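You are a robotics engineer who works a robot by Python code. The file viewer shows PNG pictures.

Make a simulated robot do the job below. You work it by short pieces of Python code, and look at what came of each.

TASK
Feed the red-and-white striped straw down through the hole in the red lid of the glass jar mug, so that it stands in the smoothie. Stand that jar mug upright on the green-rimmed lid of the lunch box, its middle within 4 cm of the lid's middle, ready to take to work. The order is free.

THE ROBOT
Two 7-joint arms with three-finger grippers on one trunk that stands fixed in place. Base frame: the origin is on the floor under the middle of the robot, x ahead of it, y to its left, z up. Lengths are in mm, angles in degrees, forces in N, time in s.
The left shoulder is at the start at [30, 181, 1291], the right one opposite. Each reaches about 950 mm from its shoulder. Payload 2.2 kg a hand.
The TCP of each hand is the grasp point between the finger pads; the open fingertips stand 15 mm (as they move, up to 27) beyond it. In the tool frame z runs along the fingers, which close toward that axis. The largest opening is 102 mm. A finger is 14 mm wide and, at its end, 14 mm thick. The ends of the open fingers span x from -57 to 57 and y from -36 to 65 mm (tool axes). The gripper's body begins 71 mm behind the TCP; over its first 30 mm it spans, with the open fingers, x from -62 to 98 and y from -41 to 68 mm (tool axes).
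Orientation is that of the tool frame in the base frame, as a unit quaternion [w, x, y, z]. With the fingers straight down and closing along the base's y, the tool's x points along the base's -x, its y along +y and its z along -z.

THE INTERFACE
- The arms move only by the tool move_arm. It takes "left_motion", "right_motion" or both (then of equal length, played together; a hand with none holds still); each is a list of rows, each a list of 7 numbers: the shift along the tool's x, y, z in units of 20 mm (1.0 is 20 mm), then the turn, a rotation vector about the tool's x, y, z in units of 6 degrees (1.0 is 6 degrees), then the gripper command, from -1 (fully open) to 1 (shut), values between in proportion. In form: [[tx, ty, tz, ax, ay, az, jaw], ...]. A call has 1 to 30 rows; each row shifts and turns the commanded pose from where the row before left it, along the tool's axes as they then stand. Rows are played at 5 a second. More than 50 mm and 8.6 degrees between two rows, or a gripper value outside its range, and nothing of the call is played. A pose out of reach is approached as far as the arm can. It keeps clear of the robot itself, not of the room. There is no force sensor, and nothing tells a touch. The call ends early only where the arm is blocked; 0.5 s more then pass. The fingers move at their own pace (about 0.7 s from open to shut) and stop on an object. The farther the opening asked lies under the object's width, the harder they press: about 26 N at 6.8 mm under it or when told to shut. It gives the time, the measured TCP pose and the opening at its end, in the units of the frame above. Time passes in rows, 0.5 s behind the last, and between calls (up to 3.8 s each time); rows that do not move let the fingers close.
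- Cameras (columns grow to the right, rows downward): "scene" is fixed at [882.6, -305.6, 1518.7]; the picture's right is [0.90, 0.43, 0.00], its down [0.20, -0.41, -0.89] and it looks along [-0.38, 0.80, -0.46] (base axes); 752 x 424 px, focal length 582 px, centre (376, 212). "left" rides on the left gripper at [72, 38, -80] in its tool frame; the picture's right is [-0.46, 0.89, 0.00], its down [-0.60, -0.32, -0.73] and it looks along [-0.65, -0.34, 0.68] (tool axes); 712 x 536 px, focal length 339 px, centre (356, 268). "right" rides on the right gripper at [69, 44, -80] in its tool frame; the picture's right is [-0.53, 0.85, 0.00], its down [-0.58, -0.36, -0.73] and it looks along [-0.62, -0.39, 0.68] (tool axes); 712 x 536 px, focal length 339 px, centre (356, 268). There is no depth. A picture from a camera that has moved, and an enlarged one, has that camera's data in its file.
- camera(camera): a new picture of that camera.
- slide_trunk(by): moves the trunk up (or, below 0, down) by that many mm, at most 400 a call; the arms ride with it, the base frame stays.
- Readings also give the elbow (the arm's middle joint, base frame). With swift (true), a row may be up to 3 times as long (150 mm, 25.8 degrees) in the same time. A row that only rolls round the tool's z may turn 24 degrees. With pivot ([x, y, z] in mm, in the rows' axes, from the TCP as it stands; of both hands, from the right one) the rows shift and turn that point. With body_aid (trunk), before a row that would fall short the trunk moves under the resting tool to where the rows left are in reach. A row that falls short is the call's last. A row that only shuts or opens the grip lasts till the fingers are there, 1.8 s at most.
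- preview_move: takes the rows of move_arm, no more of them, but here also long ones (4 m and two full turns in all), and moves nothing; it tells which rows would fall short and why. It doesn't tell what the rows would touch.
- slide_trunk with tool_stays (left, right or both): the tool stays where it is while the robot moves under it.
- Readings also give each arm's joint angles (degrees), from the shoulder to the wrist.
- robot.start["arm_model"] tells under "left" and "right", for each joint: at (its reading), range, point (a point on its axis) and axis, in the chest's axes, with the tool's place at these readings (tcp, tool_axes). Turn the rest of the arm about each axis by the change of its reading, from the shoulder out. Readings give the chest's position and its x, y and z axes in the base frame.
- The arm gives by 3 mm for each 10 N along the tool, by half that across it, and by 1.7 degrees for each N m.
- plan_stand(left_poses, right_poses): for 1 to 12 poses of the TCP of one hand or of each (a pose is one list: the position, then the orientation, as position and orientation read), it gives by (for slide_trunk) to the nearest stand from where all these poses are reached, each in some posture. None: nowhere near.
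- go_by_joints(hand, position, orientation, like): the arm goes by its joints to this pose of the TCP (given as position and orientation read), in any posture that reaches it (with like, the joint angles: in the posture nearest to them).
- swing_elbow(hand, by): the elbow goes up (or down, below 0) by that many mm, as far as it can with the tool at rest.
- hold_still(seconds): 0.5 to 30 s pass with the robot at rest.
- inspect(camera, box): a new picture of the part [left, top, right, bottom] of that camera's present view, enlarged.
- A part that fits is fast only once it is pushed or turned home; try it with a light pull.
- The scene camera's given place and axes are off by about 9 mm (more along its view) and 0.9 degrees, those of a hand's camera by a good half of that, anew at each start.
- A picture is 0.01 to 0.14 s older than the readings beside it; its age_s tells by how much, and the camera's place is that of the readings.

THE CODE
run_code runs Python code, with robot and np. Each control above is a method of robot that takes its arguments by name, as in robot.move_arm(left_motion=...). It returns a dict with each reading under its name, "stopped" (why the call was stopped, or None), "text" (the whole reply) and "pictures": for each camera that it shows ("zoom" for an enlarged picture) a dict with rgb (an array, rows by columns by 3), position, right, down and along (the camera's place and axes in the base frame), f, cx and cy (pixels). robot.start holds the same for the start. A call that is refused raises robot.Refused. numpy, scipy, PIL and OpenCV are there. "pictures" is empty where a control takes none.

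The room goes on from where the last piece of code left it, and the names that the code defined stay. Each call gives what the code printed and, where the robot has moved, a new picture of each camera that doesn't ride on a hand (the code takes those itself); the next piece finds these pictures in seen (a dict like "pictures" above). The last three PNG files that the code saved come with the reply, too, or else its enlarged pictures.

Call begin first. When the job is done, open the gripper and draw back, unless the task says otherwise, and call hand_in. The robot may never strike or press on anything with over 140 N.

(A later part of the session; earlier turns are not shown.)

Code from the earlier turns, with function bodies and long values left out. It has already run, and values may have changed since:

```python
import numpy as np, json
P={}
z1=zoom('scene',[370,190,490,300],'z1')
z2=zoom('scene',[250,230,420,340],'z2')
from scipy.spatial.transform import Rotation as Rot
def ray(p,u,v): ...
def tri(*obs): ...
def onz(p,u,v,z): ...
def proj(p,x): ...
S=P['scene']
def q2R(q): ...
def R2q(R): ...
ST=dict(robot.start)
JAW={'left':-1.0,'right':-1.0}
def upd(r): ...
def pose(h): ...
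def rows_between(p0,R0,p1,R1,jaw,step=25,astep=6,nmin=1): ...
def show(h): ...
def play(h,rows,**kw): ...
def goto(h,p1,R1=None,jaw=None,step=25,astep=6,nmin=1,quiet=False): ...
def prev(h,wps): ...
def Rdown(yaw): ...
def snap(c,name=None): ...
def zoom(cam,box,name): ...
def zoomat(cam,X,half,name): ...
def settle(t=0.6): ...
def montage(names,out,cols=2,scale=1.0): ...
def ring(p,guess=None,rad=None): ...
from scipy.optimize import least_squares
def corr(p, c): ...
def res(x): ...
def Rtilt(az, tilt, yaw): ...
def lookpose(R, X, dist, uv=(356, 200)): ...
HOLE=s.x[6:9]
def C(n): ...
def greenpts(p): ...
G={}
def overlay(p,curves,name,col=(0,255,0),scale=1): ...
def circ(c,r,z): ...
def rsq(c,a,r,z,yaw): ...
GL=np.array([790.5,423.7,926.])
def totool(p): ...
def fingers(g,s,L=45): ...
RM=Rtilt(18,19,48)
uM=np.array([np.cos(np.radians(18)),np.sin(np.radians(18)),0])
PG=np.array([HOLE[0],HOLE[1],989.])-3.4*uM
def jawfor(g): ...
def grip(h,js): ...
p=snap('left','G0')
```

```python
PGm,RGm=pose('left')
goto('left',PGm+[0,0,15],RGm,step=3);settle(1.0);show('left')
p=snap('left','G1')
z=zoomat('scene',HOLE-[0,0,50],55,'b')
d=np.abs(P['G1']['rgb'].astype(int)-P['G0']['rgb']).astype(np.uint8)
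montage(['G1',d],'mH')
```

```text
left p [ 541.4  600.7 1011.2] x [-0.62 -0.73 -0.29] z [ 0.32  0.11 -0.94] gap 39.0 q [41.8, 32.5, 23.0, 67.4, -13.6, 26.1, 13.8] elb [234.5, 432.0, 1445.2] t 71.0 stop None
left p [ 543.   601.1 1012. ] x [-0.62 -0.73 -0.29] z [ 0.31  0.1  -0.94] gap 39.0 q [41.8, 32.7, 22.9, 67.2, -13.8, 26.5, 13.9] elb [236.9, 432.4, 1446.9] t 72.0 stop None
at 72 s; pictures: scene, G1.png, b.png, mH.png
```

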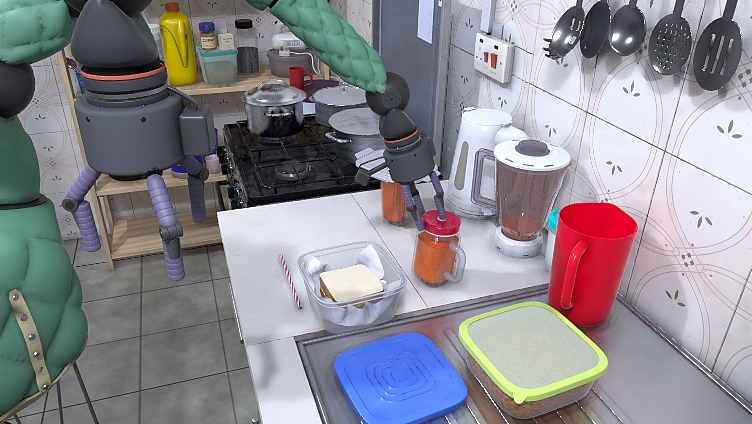

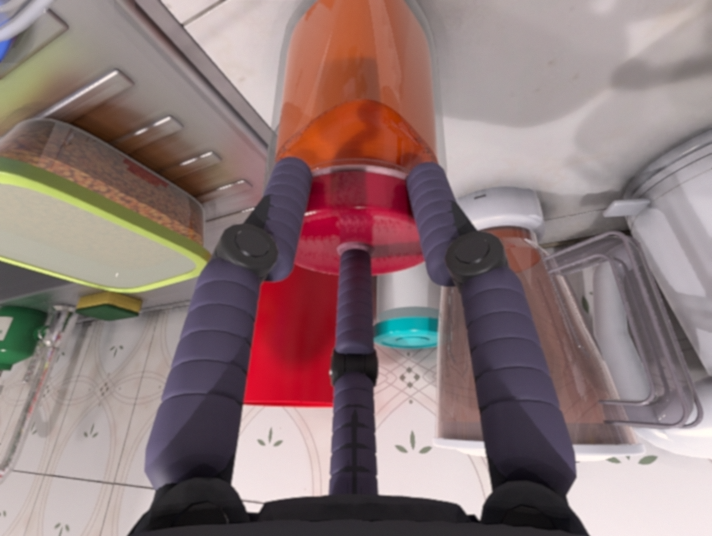

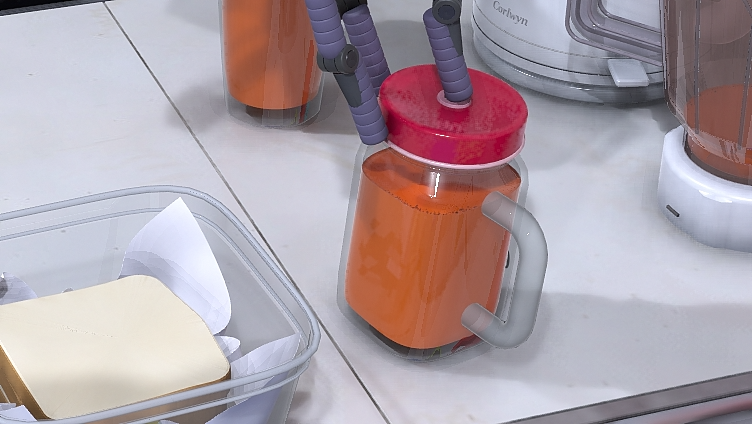

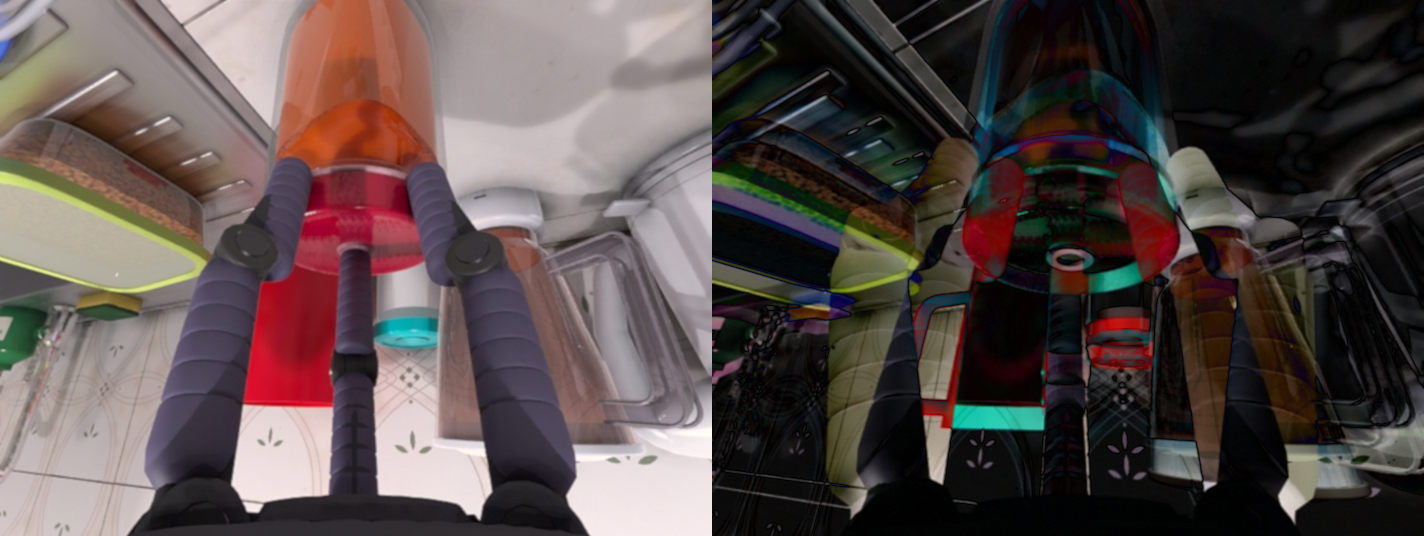

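```python
# calibrate scene camera
gs=greenpts(S)
Xg=np.vstack([np.array([onz(C(n),u,v,926) for u,v in G[n]])[:,:2] for n in ['L1','F0']])
from scipy.spatial import cKDTree
tg=cKDTree(Xg)
def rs(c):
    out=list((proj(corr(z1,c),HOLE)-[362.5,111.5])/1.0)+list((proj(corr(z2,c),[593.4,512,859])-[735,299])/3)
    q=corr(S,c);X=np.array([onz(q,u,v,926)[:2] for u,v in gs[::8]])
    out+=list(tg.query(X)[0]/4)
    return np.r_[out,c[:3]/[5,5,9],c[3:]/0.5]
s=least_squares(rs,np.zeros(6),loss='soft_l1',diff_step=None,x_scale=[5,5,5,.3,.3,.3]);CS=s.x;print(CS,s.fun[:4])
def CSn(n): return corr(P[n] if isinstance(n,str) else n,CS)
def mugcurves(base,Rm):
    cur=[circ([0,0],35,132),circ([0,0],36.5,114),circ([0,0],8,133),rsq([0,0],35,20,2,-28)]
    return [np.array(c)@Rm.T+base for c in cur]
P['z1']=z1
a=overlay(CSn('z1'),mugcurves(np.array([HOLE[0],HOLE[1],859]),np.eye(3)),None)
# fit the present pose from lid outline points
pb=CSn('b');pl=C('G1')
def rm(x):
    Rm=Rot.from_rotvec([x[3],x[4],0]).as_matrix();cur=mugcurves(x[:3],Rm);out=[]
    def dist(p,c,pts):
        t=np.linspace(0,len(c)-1,1500);c=np.stack([np.interp(t,range(len(c)),c[:,i]) for i in range(3)],1)
        d=c-p['position'];a=d@p['along'];uv=np.stack([p['cx']+p['f']*(d@p['right'])/a,p['cy']+p['f']*(d@p['down'])/a],1)
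        return list(cKDTree(uv).query(pts)[0])
    out+=dist(pb,cur[0],[(381,92),(400,72),(420,65),(490,72),(520,95),(526,112)])
    out+=dist(pb,cur[1],[(392,146),(420,163),(460,171),(500,165),(522,150)])
    out+=list(proj(pb,x[:3]+Rm@[0,0,133])-[455,97])
    out+=dist(pl,cur[1],[(320,168),(356,163),(400,168)])+dist(pl,cur[0],[(310,270),(330,275),(385,274),(415,266)])
    out+=[d/3 for d in dist(pb,cur[3],[(338,295),(385,352),(420,360),(470,349)])]
    return out
s=least_squares(rm,[550,602,865,-0.05,0.16],diff_step=1e-3,x_scale=[1,1,1,.01,.01]);print(s.x[:3],np.degrees(s.x[3:]),np.round(s.fun,1))
Rm=Rot.from_rotvec([*s.x[3:],0]).as_matrix();cur=mugcurves(s.x[:3],Rm);print('lowest',cur[3][:,2].min())
montage([a,overlay(pb,cur,None),overlay(pl,cur,None)],'mH')
```

```text
[-2.21  0.25 11.54 -0.71 -0.23 -1.12] [0.04 0.05 0.27 2.63]
[562.47 609.06 862.52] [-1.08  4.18] [ 1.2  2.3  0.7  1.4  1.1  0.2  2.1  0.5  1.   0.4  0.5 -0.5 -0.2  0.4  0.3  1.9  2.   2.4  0.4  0.3  1.7  0.8  2.2  1.1]
lowest 861.4149408494937
at 72 s; pictures: mH.png
```

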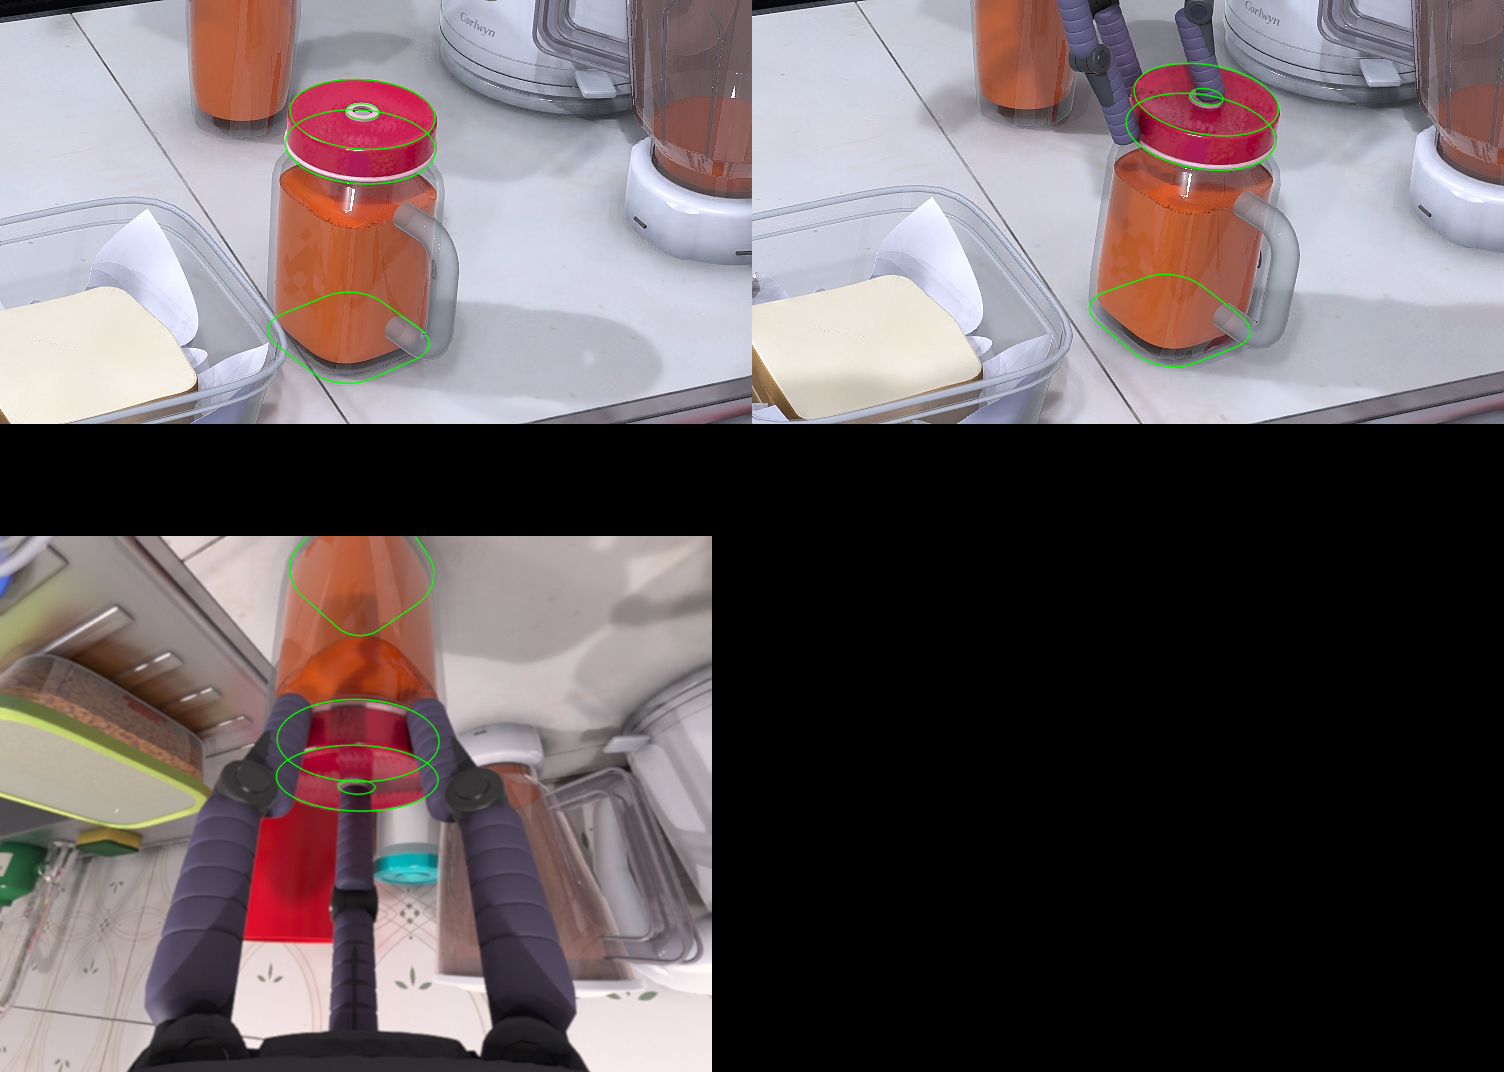

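```python
p0,R0=pose('left')
def rowb(R,d,j): return [*(R.T@np.array(d,float)/20).tolist(),0,0,0,float(j)]
rows=[rowb(R0,[0,0,0],jawfor(34)),rowb(R0,[0,0,1.5],jawfor(37)),rowb(R0,[0,0,1.5],jawfor(40)),rowb(R0,[0,0,2],jawfor(40))]
rows+=[rowb(R0,[0,0,2]-1.0*uM,jawfor(g)) for g in (44,44,48,48,52,52)]
rows+=[rowb(R0,[0,0,0],jawfor(g)) for g in (56,60,65,70,80,100)]
play('left',rows);show('left')
goto('left',pose('left')[0]-25*RM[:,2],RM,jaw=-1,step=8);settle()
p=snap('left','G2')
z=zoomat('scene',HOLE-[-15,0,60],42,'b')
```

```text
left p [ 537.1  599.  1022.3] x [-0.62 -0.73 -0.28] z [ 0.31  0.1  -0.94] gap 99.7 q [41.7, 30.4, 23.3, 69.1, -13.7, 26.7, 14.1] elb [232.8, 430.1, 1457.4] t 76.6 stop None
left p [ 528.1  595.3 1044.5] x [-0.63 -0.73 -0.28] z [ 0.31  0.1  -0.95] gap 99.7 q [41.5, 26.8, 23.4, 71.8, -13.1, 27.7, 13.0] elb [219.1, 428.9, 1475.1] t 77.9 stop None
at 79 s; pictures: scene, G2.png, b.png
```

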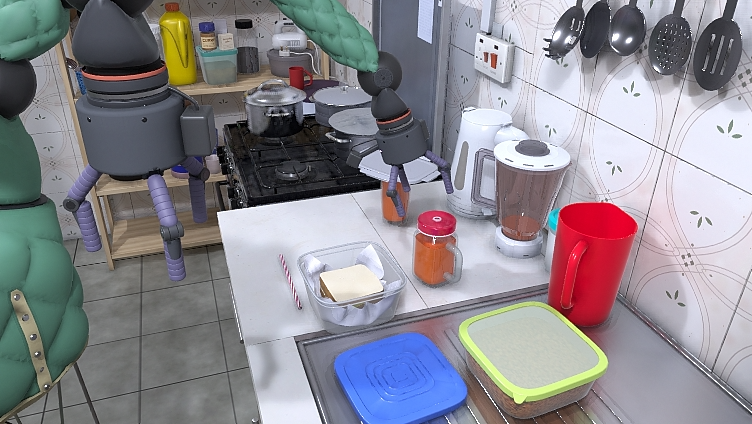

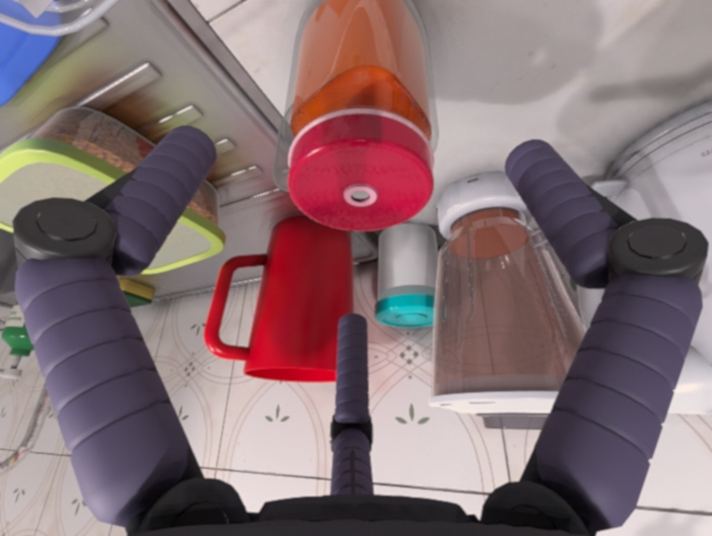

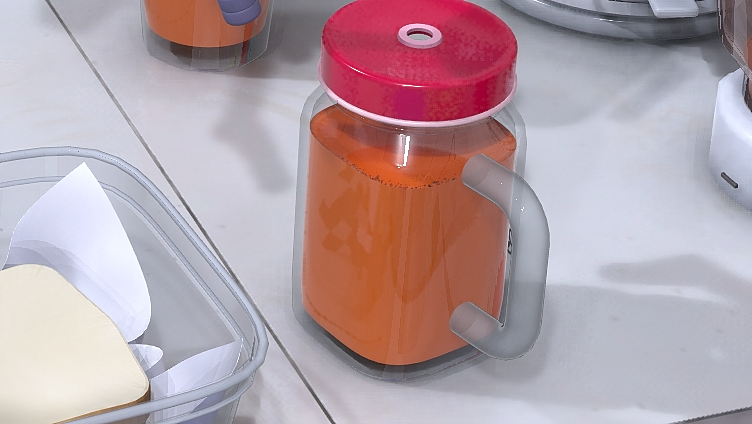

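```python
pz=zoomat('left',HOLE+[15,8,0],80,'a');e=ring(pz);print(e)
e2=ring(P['b']);print(e2)
print(onz(C('a'),e[0][0]+.5,e[0][1]+.5,992),onz(CSn('b'),419.5,36,992),tri((C('a'),e[0][0]+.5,e[0][1]+.5),(CSn('b'),419.5,36)))
H2=onz(C('a'),e[0][0]+.5,e[0][1]+.5,992)
for t,sh in [(15,10),(15,14),(15,18),(16,10),(16,14)]:
    R=Rtilt(18,t,48);T=GL-sh*uM
    print(t,sh);prev('left',[([600,560,1100],R),(T+[0,0,150],R),(T+[0,0,105],R)])
hd=lambda c,yaw:[np.array([c[0]+r*np.cos(np.radians(yaw)),c[1]+r*np.sin(np.radians(yaw)),z]) for r,z in [(33,945),(55,945),(66,935),(66,892),(55,882),(33,882)]]
montage([overlay(CSn('b'),[circ(H2,35,991),rsq(H2,35,20,950,-28),rsq(H2,35,20,866,-28),hd(H2,-28)],None),overlay(C('G2'),[circ(H2,35,991),rsq(H2,35,20,950,-28),rsq(H2,35,20,866,-28),hd(H2,-28)],None)],'mH')
```

```text
((362.40814208984375, 277.7682800292969), (76.81688690185547, 113.86666870117188), 90.99161529541016)
((419.4477233886719, 35.69659423828125), (26.422204971313477, 47.04680633544922), 93.95328521728516)
[564.68 610.06 992.  ] [563.88 609.19 992.  ] (array([563.96, 609.63, 992.16]), array([0.4, 0.4]))
15 10
left hand would fall short: row 5 (row 5: the arm is stretched; short by 34.0 mm and 0.0 degrees; no clear posture reaches the last pose from here; it does with the tool turned by [22.0, -20.0, 4.0] degrees about the base axes; with body_aid the robot looks for a place from which the rows are in reach)
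15 14
every row is in reach
15 18
every row is in reach
16 10
every row is in reach
16 14
every row is in reach
at 79 s; pictures: scene, a.png, mH.png
```

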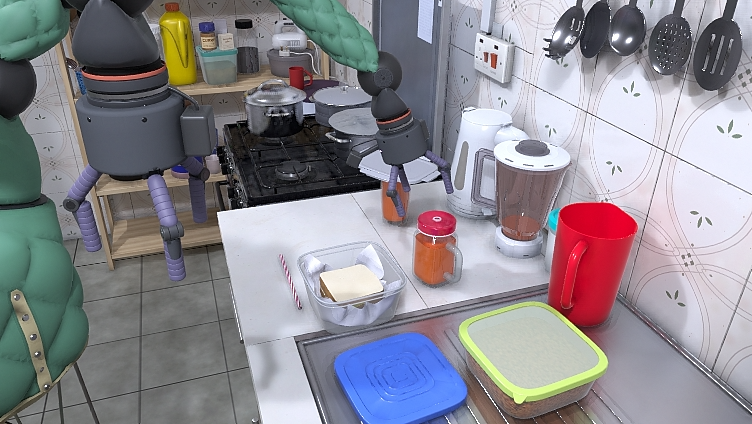

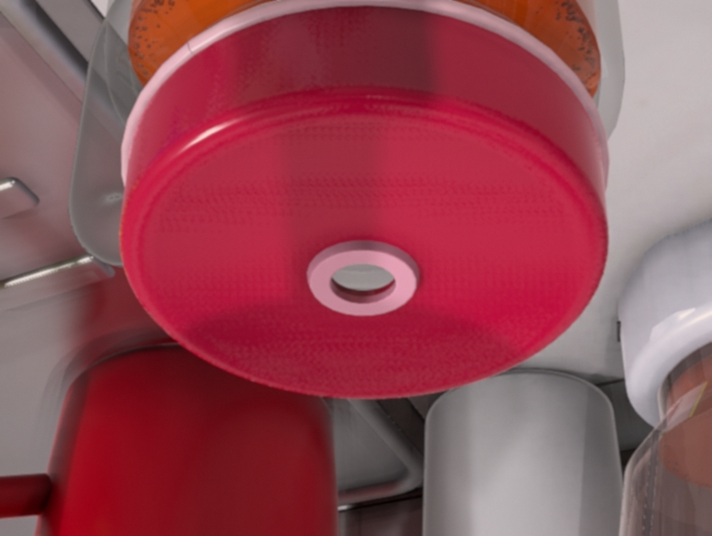

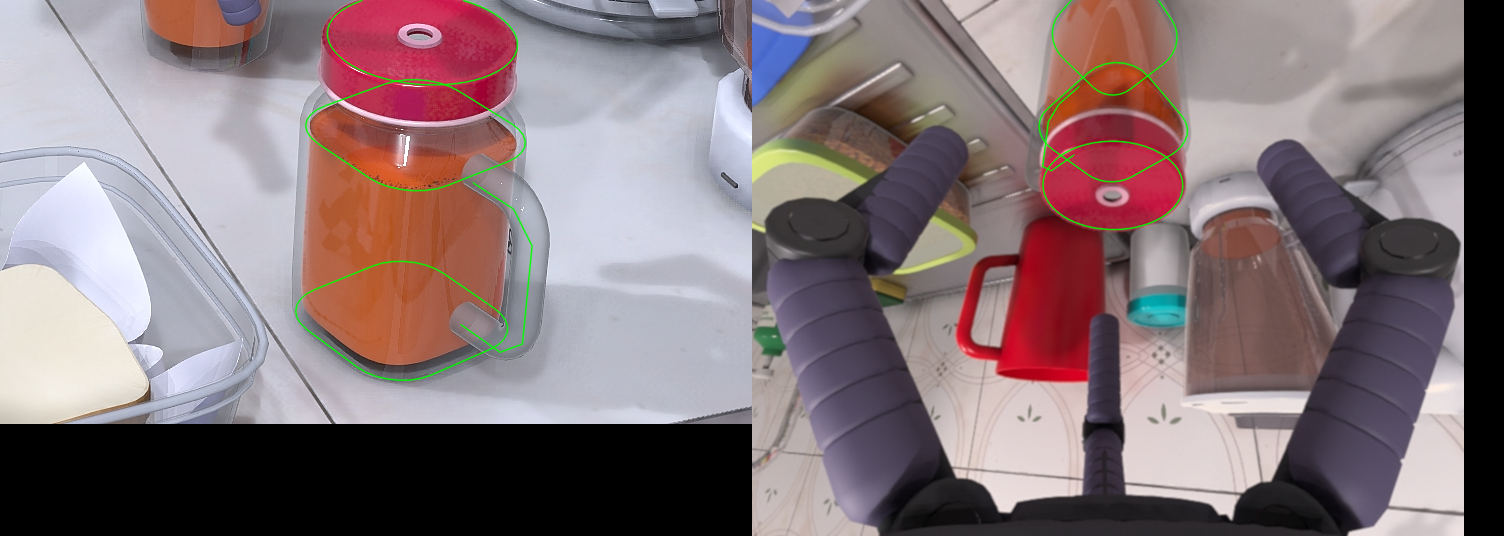

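```python
H2=np.array([564.1,609.6,992.]);RM=Rtilt(18,16,48)
PG=np.array([H2[0],H2[1],967.])+0.3*uM
goto('left',PG-70*RM[:,2],RM,step=10)
goto('left',PG,RM,step=10);settle()
goto('left',PG,RM)
z=zoomat('scene',H2-[0,0,40],50,'a')
grip('left',[jawfor(90),jawfor(85),jawfor(81),jawfor(77),jawfor(73),jawfor(66),1,1])
z=zoomat('scene',H2-[0,0,40],50,'b')
p=snap('left','G0')
montage(['a','b'],'mH')
```

```text
left p [ 546.8  603.  1036. ] x [-0.64 -0.73 -0.24] z [ 0.26  0.08 -0.96] gap 99.7 q [40.6, 32.9, 20.5, 65.2, -14.3, 34.2, 14.5] elb [238.9, 430.5, 1457.5] t 79.6 stop None
left p [564.6 610.7 966.5] x [-0.64 -0.73 -0.23] z [ 0.26  0.08 -0.96] gap 99.7 q [41.6, 43.5, 19.5, 57.4, -14.2, 32.2, 13.8] elb [262.6, 438.6, 1397.2] t 81.6 stop None
left p [564.5 609.  967.8] x [-0.63 -0.73 -0.24] z [ 0.26  0.09 -0.96] gap 99.7 q [41.5, 43.0, 19.9, 57.8, -15.1, 31.6, 15.0] elb [262.7, 438.6, 1397.6] t 83.1 stop None
left p [564.2 608.8 968.3] x [-0.63 -0.74 -0.24] z [ 0.26  0.09 -0.96] gap 80.9 q [41.5, 43.2, 19.8, 57.7, -14.7, 32.0, 14.8] elb [262.7, 438.6, 1397.6] t 85.3 stop None
at 85 s; pictures: scene, b.png, G0.png, mH.png
```

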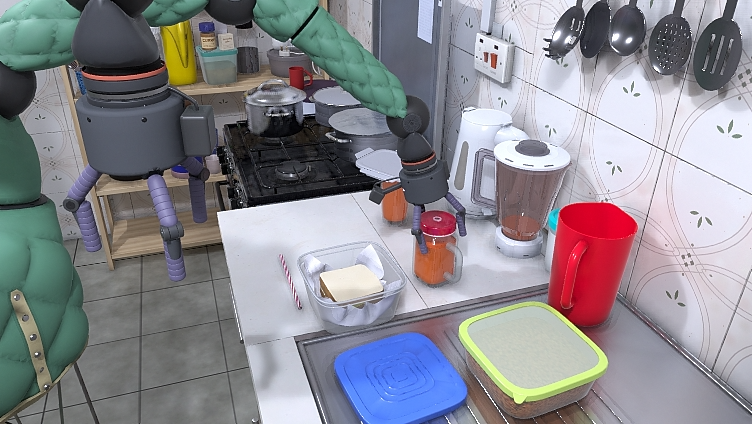

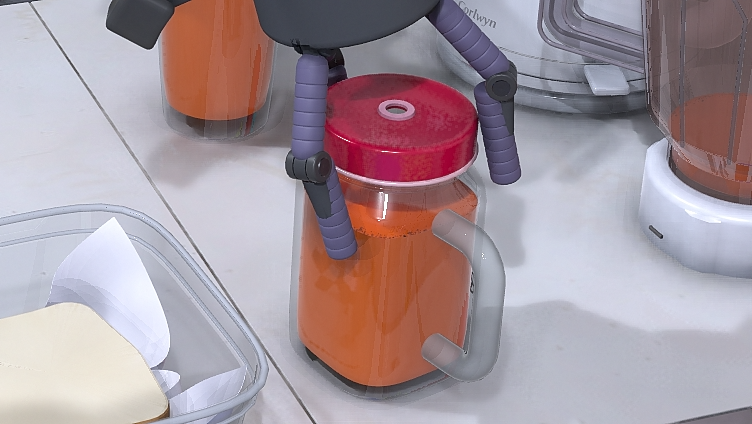

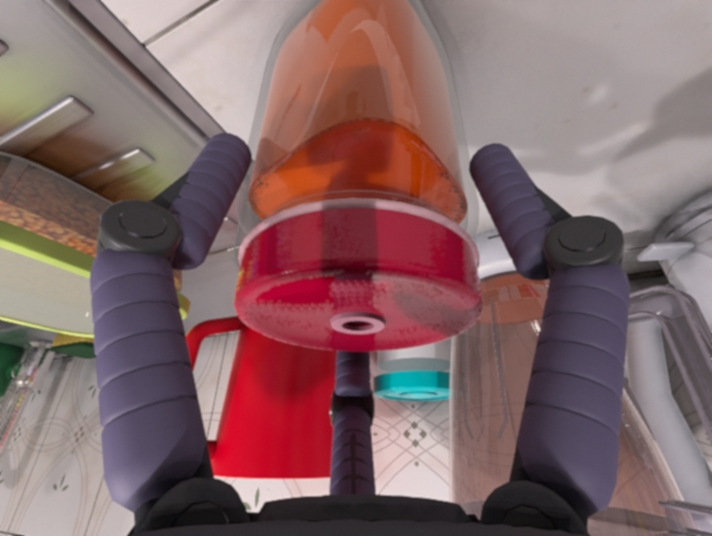

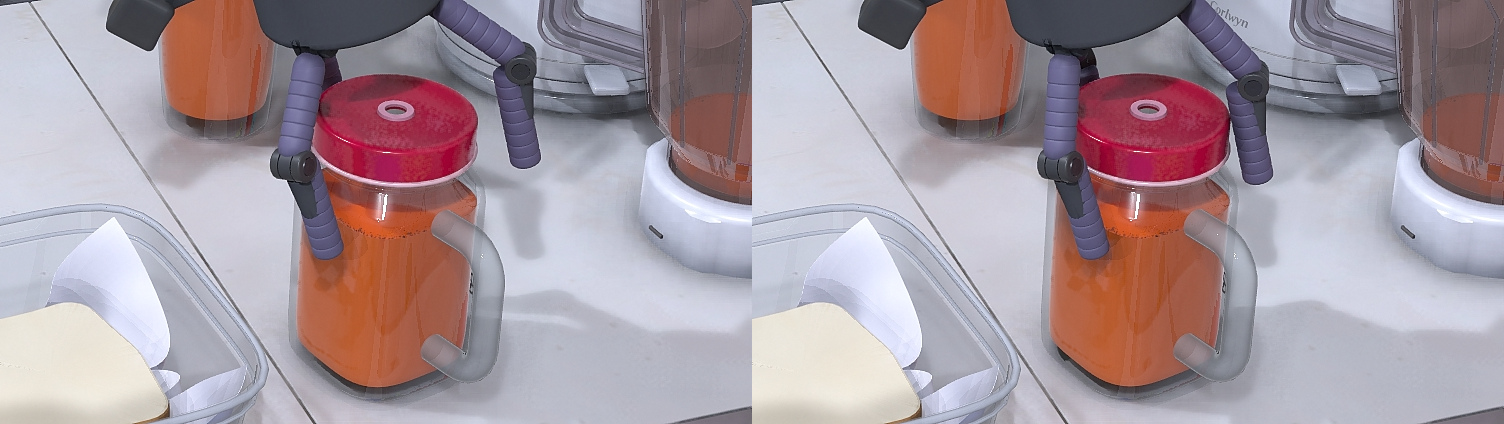

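```python
PGm,RGm=pose('left')
play('left',[rowb(RGm,[0,0,2],1)]*4);show('left')
p=snap('left','G1')
settle(2);show('left')
p=snap('left','G2')
z=zoomat('scene',H2-[0,0,40],50,'b')
df=lambda a,b:np.clip(np.abs(P[a]['rgb'].astype(int)-P[b]['rgb'])*2,0,255).astype(np.uint8)
montage([df('G0','G1'),df('G1','G2')],'mH')
```

```text
left p [563.9 609.7 971.6] x [-0.63 -0.73 -0.24] z [ 0.26  0.09 -0.96] gap 79.5 q [41.4, 42.2, 20.0, 58.3, -14.8, 31.8, 14.9] elb [261.6, 438.7, 1402.2] t 86.6 stop None
left p [564.  609.5 971.4] x [-0.63 -0.74 -0.24] z [ 0.26  0.09 -0.96] gap 79.5 q [41.4, 42.3, 20.0, 58.3, -14.9, 31.9, 15.0] elb [261.6, 438.7, 1402.2] t 88.6 stop None
at 89 s; pictures: scene, G2.png, b.png, mH.png
```

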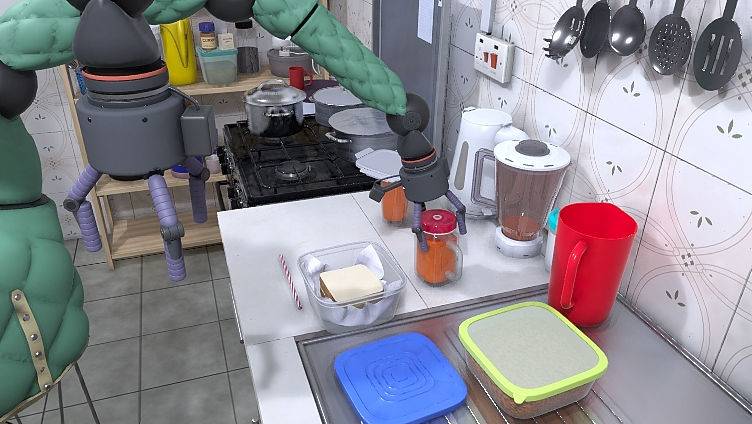

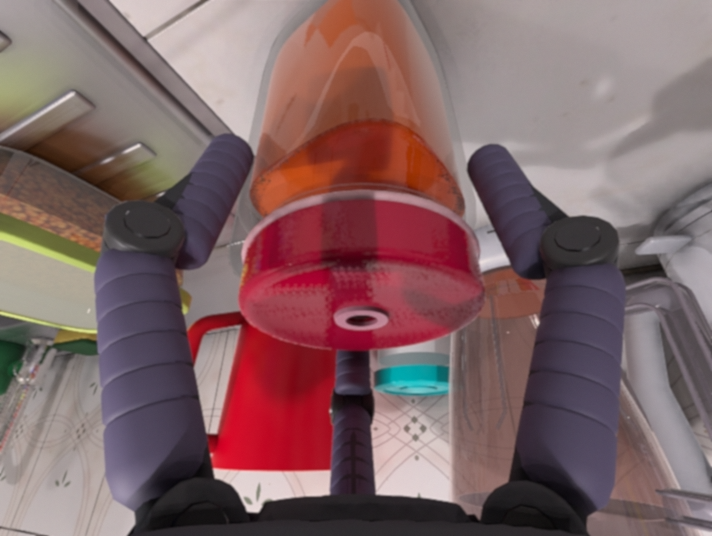

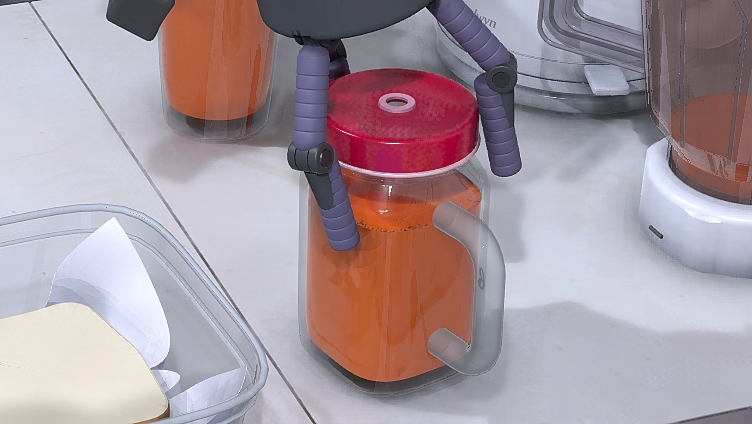

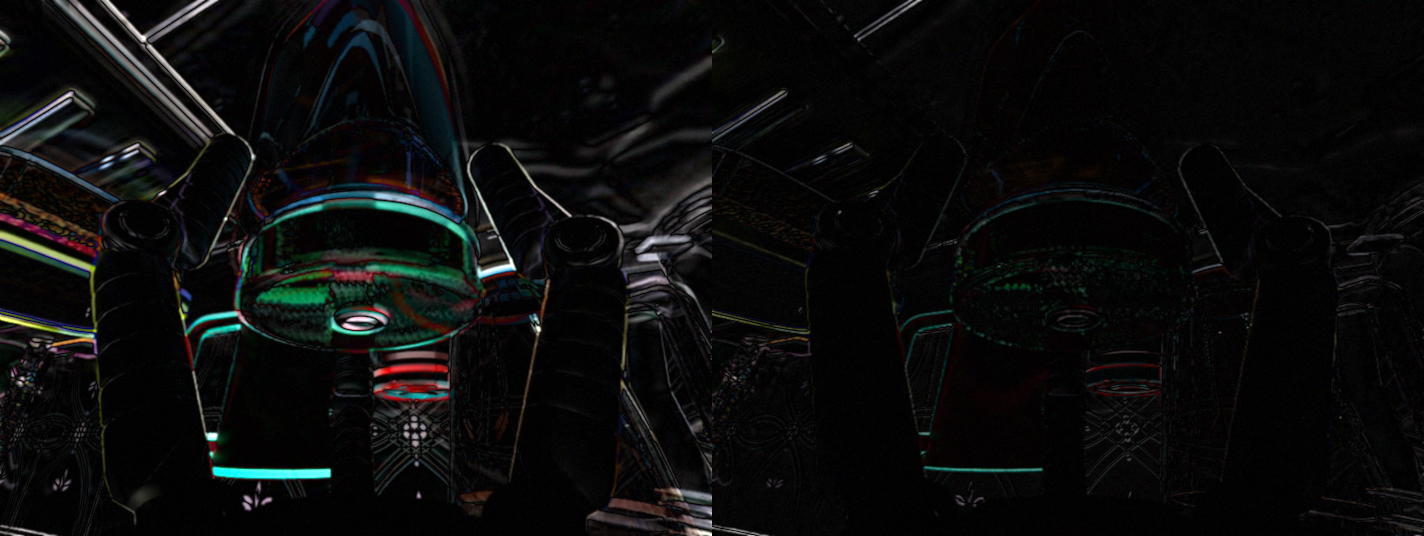

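```python
play('left',[rowb(RGm,[0,0,3],1)]*4);settle();show('left')
p=snap('left','G3')
settle(3);show('left')
p=snap('left','G4')
z=zoomat('scene',H2-[0,0,40],50,'b')
montage([df('G2','G3'),df('G3','G4')],'mH')
```

```text
left p [563.6 608.9 985.5] x [-0.63 -0.74 -0.24] z [ 0.26  0.09 -0.96] gap 79.1 q [41.0, 40.7, 19.9, 59.2, -14.9, 32.7, 15.1] elb [258.4, 437.8, 1415.2] t 90.6 stop None
left p [563.6 608.9 985.5] x [-0.63 -0.74 -0.24] z [ 0.26  0.09 -0.96] gap 79.1 q [41.0, 40.7, 19.9, 59.2, -14.9, 32.7, 15.1] elb [258.4, 437.8, 1415.2] t 93.6 stop None
at 94 s; pictures: scene, G4.png, b.png, mH.png
```

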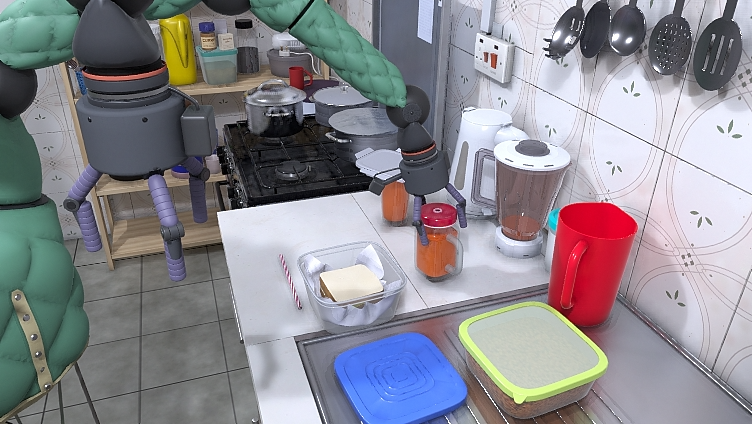

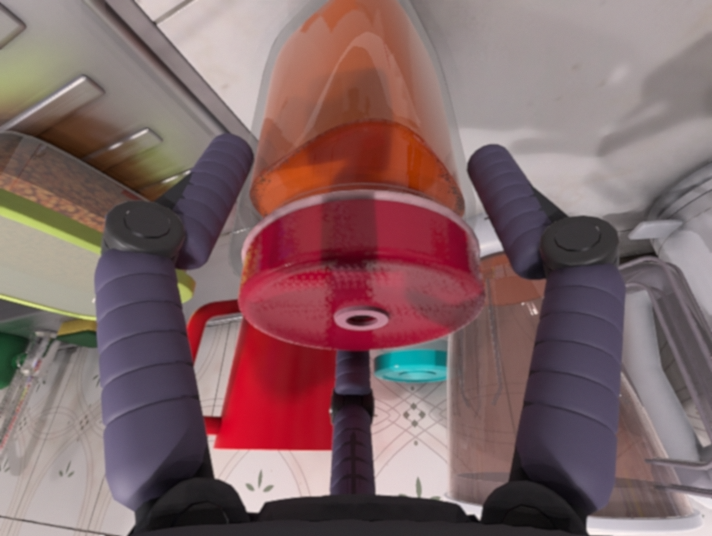

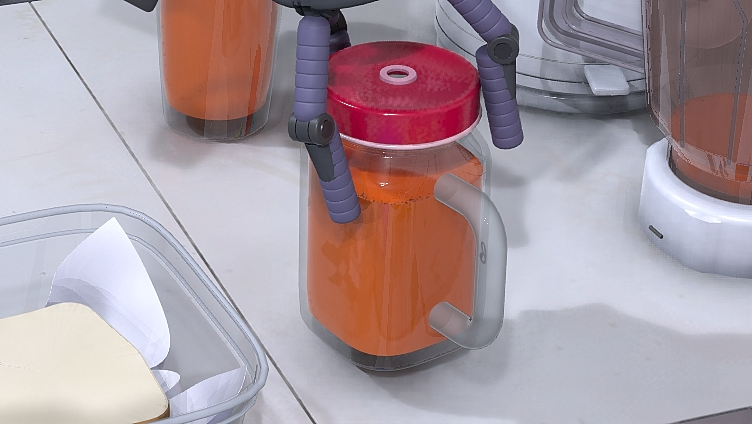

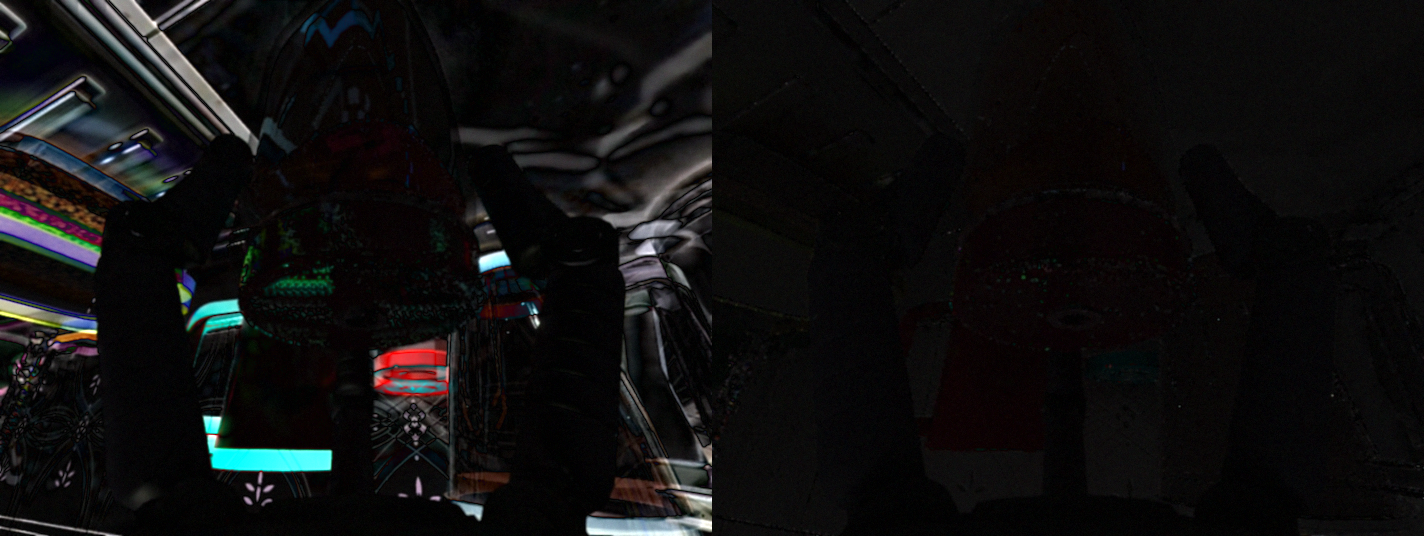

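```python
def smooth(h,wps,R=None,vmax=14,jaw=None):
    p0,R0=pose(h);pts=[p0]+[np.array(w,float) for w in wps]
    s=np.r_[0,np.cumsum([np.linalg.norm(b-a) for a,b in zip(pts,pts[1:])])]
    n=int(min(30,max(3,np.ceil(s[-1]/vmax*1.5))));t=np.linspace(0,1,n+1);t=(3*t**2-2*t**3)*s[-1]
    X=np.stack([np.interp(t,s,[p[i] for p in pts]) for i in range(3)],1)
    return play(h,[rowb(R0,d,JAW[h] if jaw is None else jaw) for d in np.diff(X,axis=0)])
p0,_=pose('left')
smooth('left',[p0+[0,0,92]],vmax=10);show('left')
smooth('left',[[660,480,1078],[700,440,1078],[750,412,1076]],vmax=14);settle();show('left')
p=snap('left','G5')
z=zoomat('scene',GL+[0,0,80],100,'b')
montage([df('G4','G5')],'mH',cols=1)
```

```text
left p [ 565.8  610.  1080.3] x [-0.63 -0.74 -0.24] z [ 0.26  0.09 -0.96] gap 79.1 q [38.7, 32.5, 17.8, 62.4, -14.2, 40.0, 15.6] elb [237.8, 423.9, 1468.6] t 97.3 stop None
left p [ 749.5  411.3 1072.1] x [-0.63 -0.74 -0.24] z [ 0.26  0.09 -0.96] gap 79.1 q [16.5, 55.5, 11.2, 40.8, -24.1, 51.9, 40.6] elb [359.3, 324.0, 1394.7] t 104.4 stop None
at 104 s; pictures: scene, G5.png, b.png, mH.png
```

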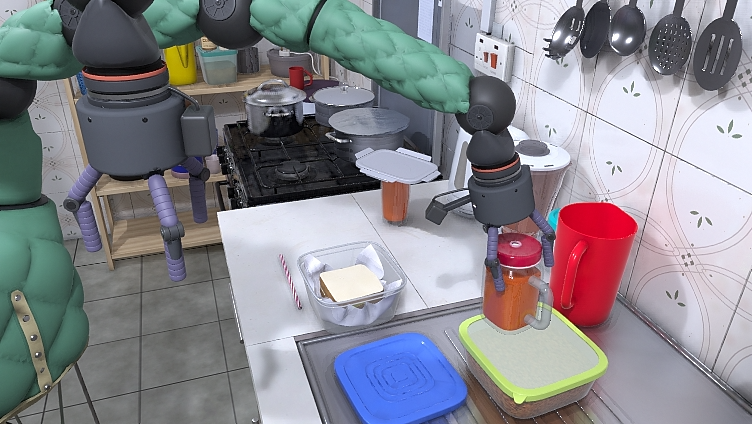

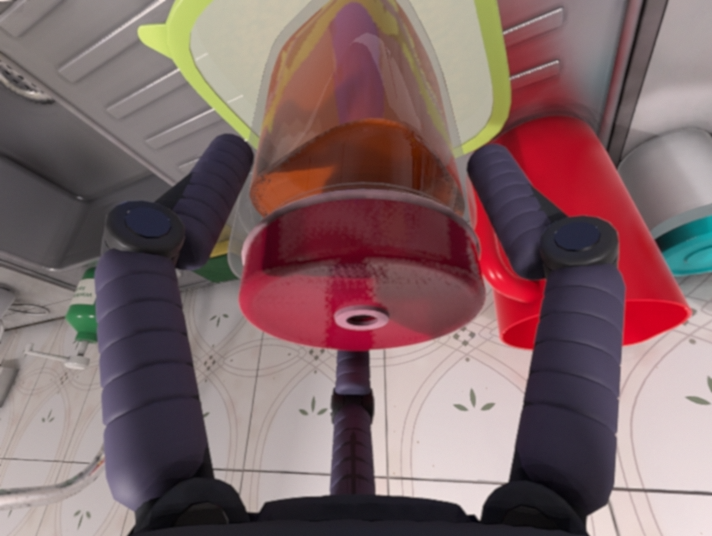

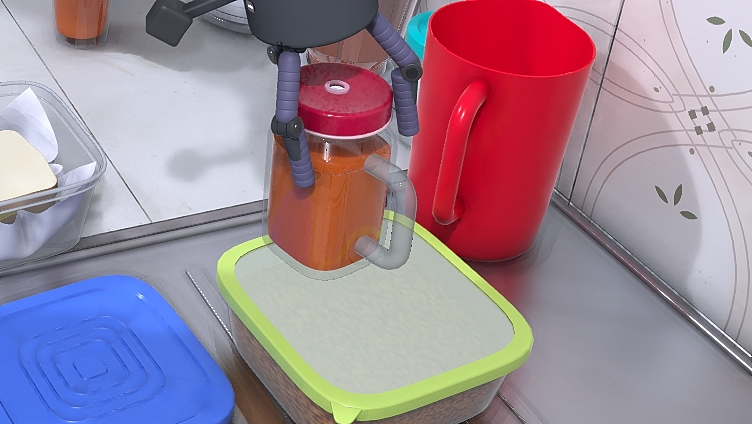

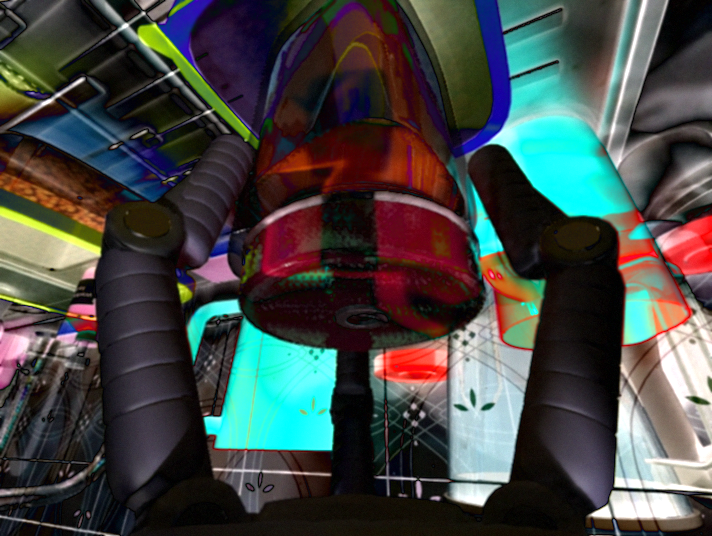

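```python
p0,R0=pose('left')
prev('left',[([779,420,1058],R0),([779,420,1030],R0)])
smooth('left',[[779,420,1058]],vmax=6);settle();show('left')
p0,R0=pose('left')
smooth('left',[[779,420,1043]],vmax=4);settle();show('left')
p=snap('left','G6')
z=zoomat('scene',GL+[0,0,50],80,'b')
```

```text
every row is in reach
left p [ 778.   419.5 1059. ] x [-0.63 -0.74 -0.24] z [ 0.26  0.09 -0.96] gap 79.1 q [16.8, 70.4, 2.0, 26.8, -21.7, 59.6, 36.4] elb [382.1, 308.9, 1335.6] t 107.9 stop None
left p [ 778.4  421.1 1043. ] x [-0.63 -0.74 -0.24] z [ 0.26  0.09 -0.96] gap 79.1 q [17.2, 72.2, 1.7, 25.8, -21.7, 58.9, 36.1] elb [382.9, 308.4, 1324.1] t 110.3 stop None
at 110 s; pictures: scene, G6.png, b.png
```

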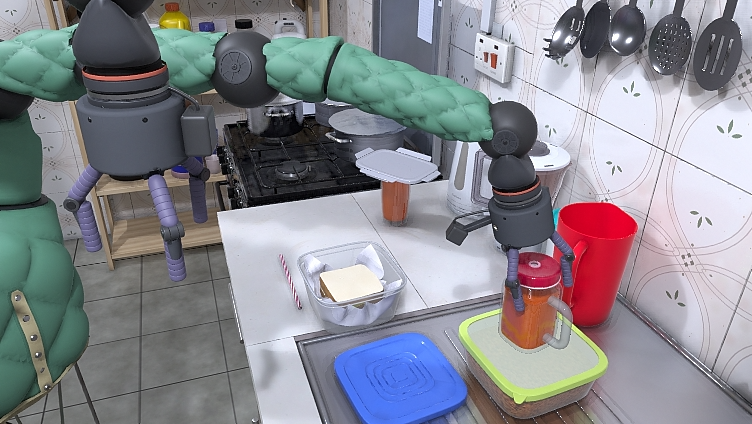

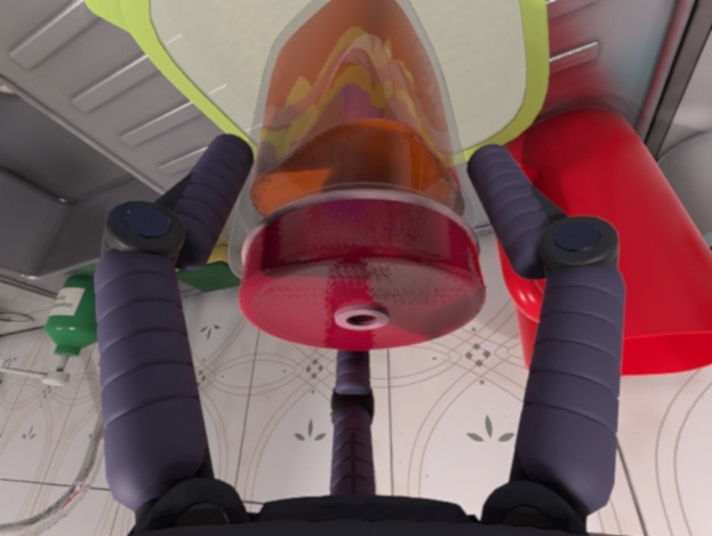

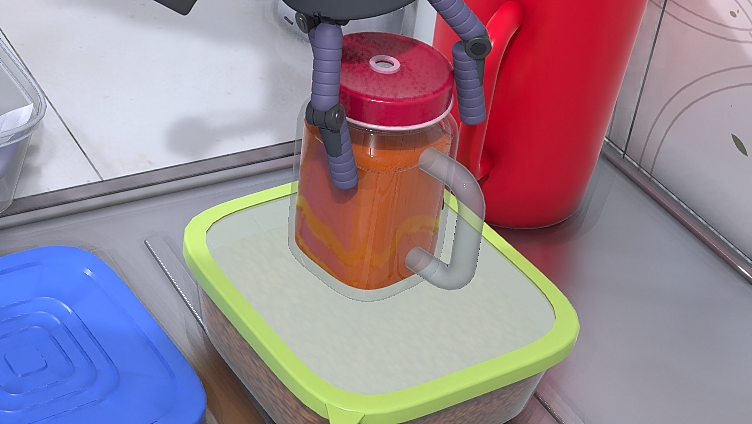

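```python
zc=pose('left')[0][2]
for k in range(4):
    p0,R0=pose('left')
    play('left',[rowb(R0,[0,0,-1.5],1)]*2);settle(0.5);zc-=3
    p1,R1=pose('left');print(zc,p1,R1[:,2].round(3),ST['left_finger_gap'])
p=snap('left','G7')
z=zoomat('scene',GL+[0,0,50],80,'b')
montage([df('G6','G7')],'mH',cols=1)
```

```text
1040.0 [ 779.1  420.  1040.3] [ 0.26  0.09 -0.96] 79.1
1037.0 [ 778.6  421.5 1036.9] [ 0.26  0.09 -0.96] 79.1
1034.0 [ 779.1  419.5 1035.3] [ 0.26  0.09 -0.96] 79.1
1031.0 [ 779.3  419.6 1035.3] [ 0.26  0.09 -0.96] 79.1
at 115 s; pictures: scene, G7.png, b.png, mH.png
```

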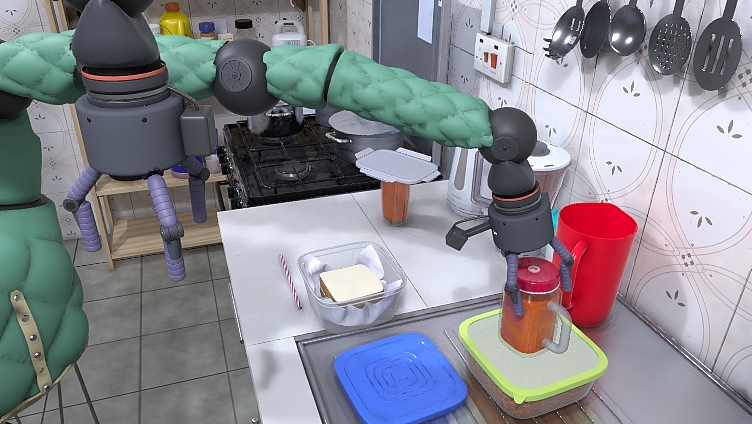

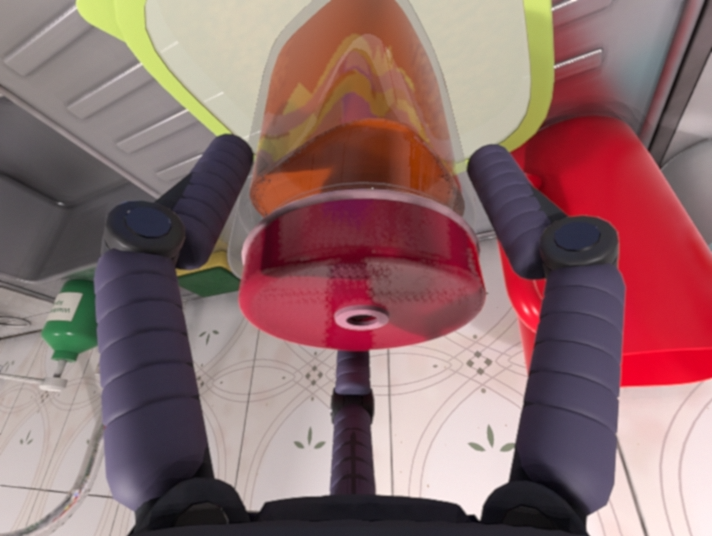

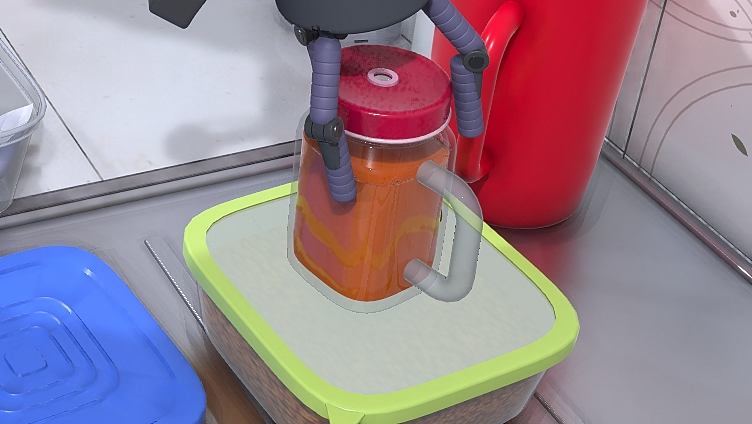

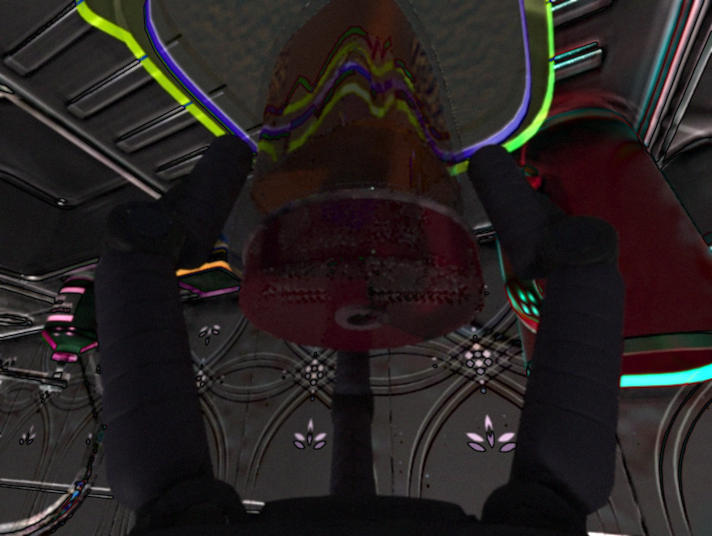

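```python
grip('left',[jawfor(74),jawfor(78),jawfor(82),jawfor(86),jawfor(90),jawfor(95),-1,-1])
p0,R0=pose('left')
zoomat('scene',GL+[0,0,50],80,'a')
smooth('left',[p0-90*R0[:,2]+2*uM],vmax=10,jaw=-1);settle();show('left')
p=snap('left','G8')
z=zoomat('scene',GL+[0,0,50],80,'b')
montage(['a','b'],'mH')
```

```text
left p [ 779.2  419.7 1031.9] x [-0.63 -0.74 -0.24] z [ 0.26  0.09 -0.96] gap 99.7 q [17.6, 74.6, 0.7, 24.1, -21.4, 59.1, 35.7] elb [383.2, 304.5, 1311.3] t 117.5 stop None
left p [ 757.1  412.5 1118.4] x [-0.63 -0.74 -0.24] z [ 0.26  0.09 -0.96] gap 99.7 q [15.2, 56.2, 7.9, 37.6, -22.9, 57.9, 39.2] elb [358.1, 317.2, 1402.1] t 122.0 stop None
at 122 s; pictures: scene, G8.png, b.png, mH.png
```

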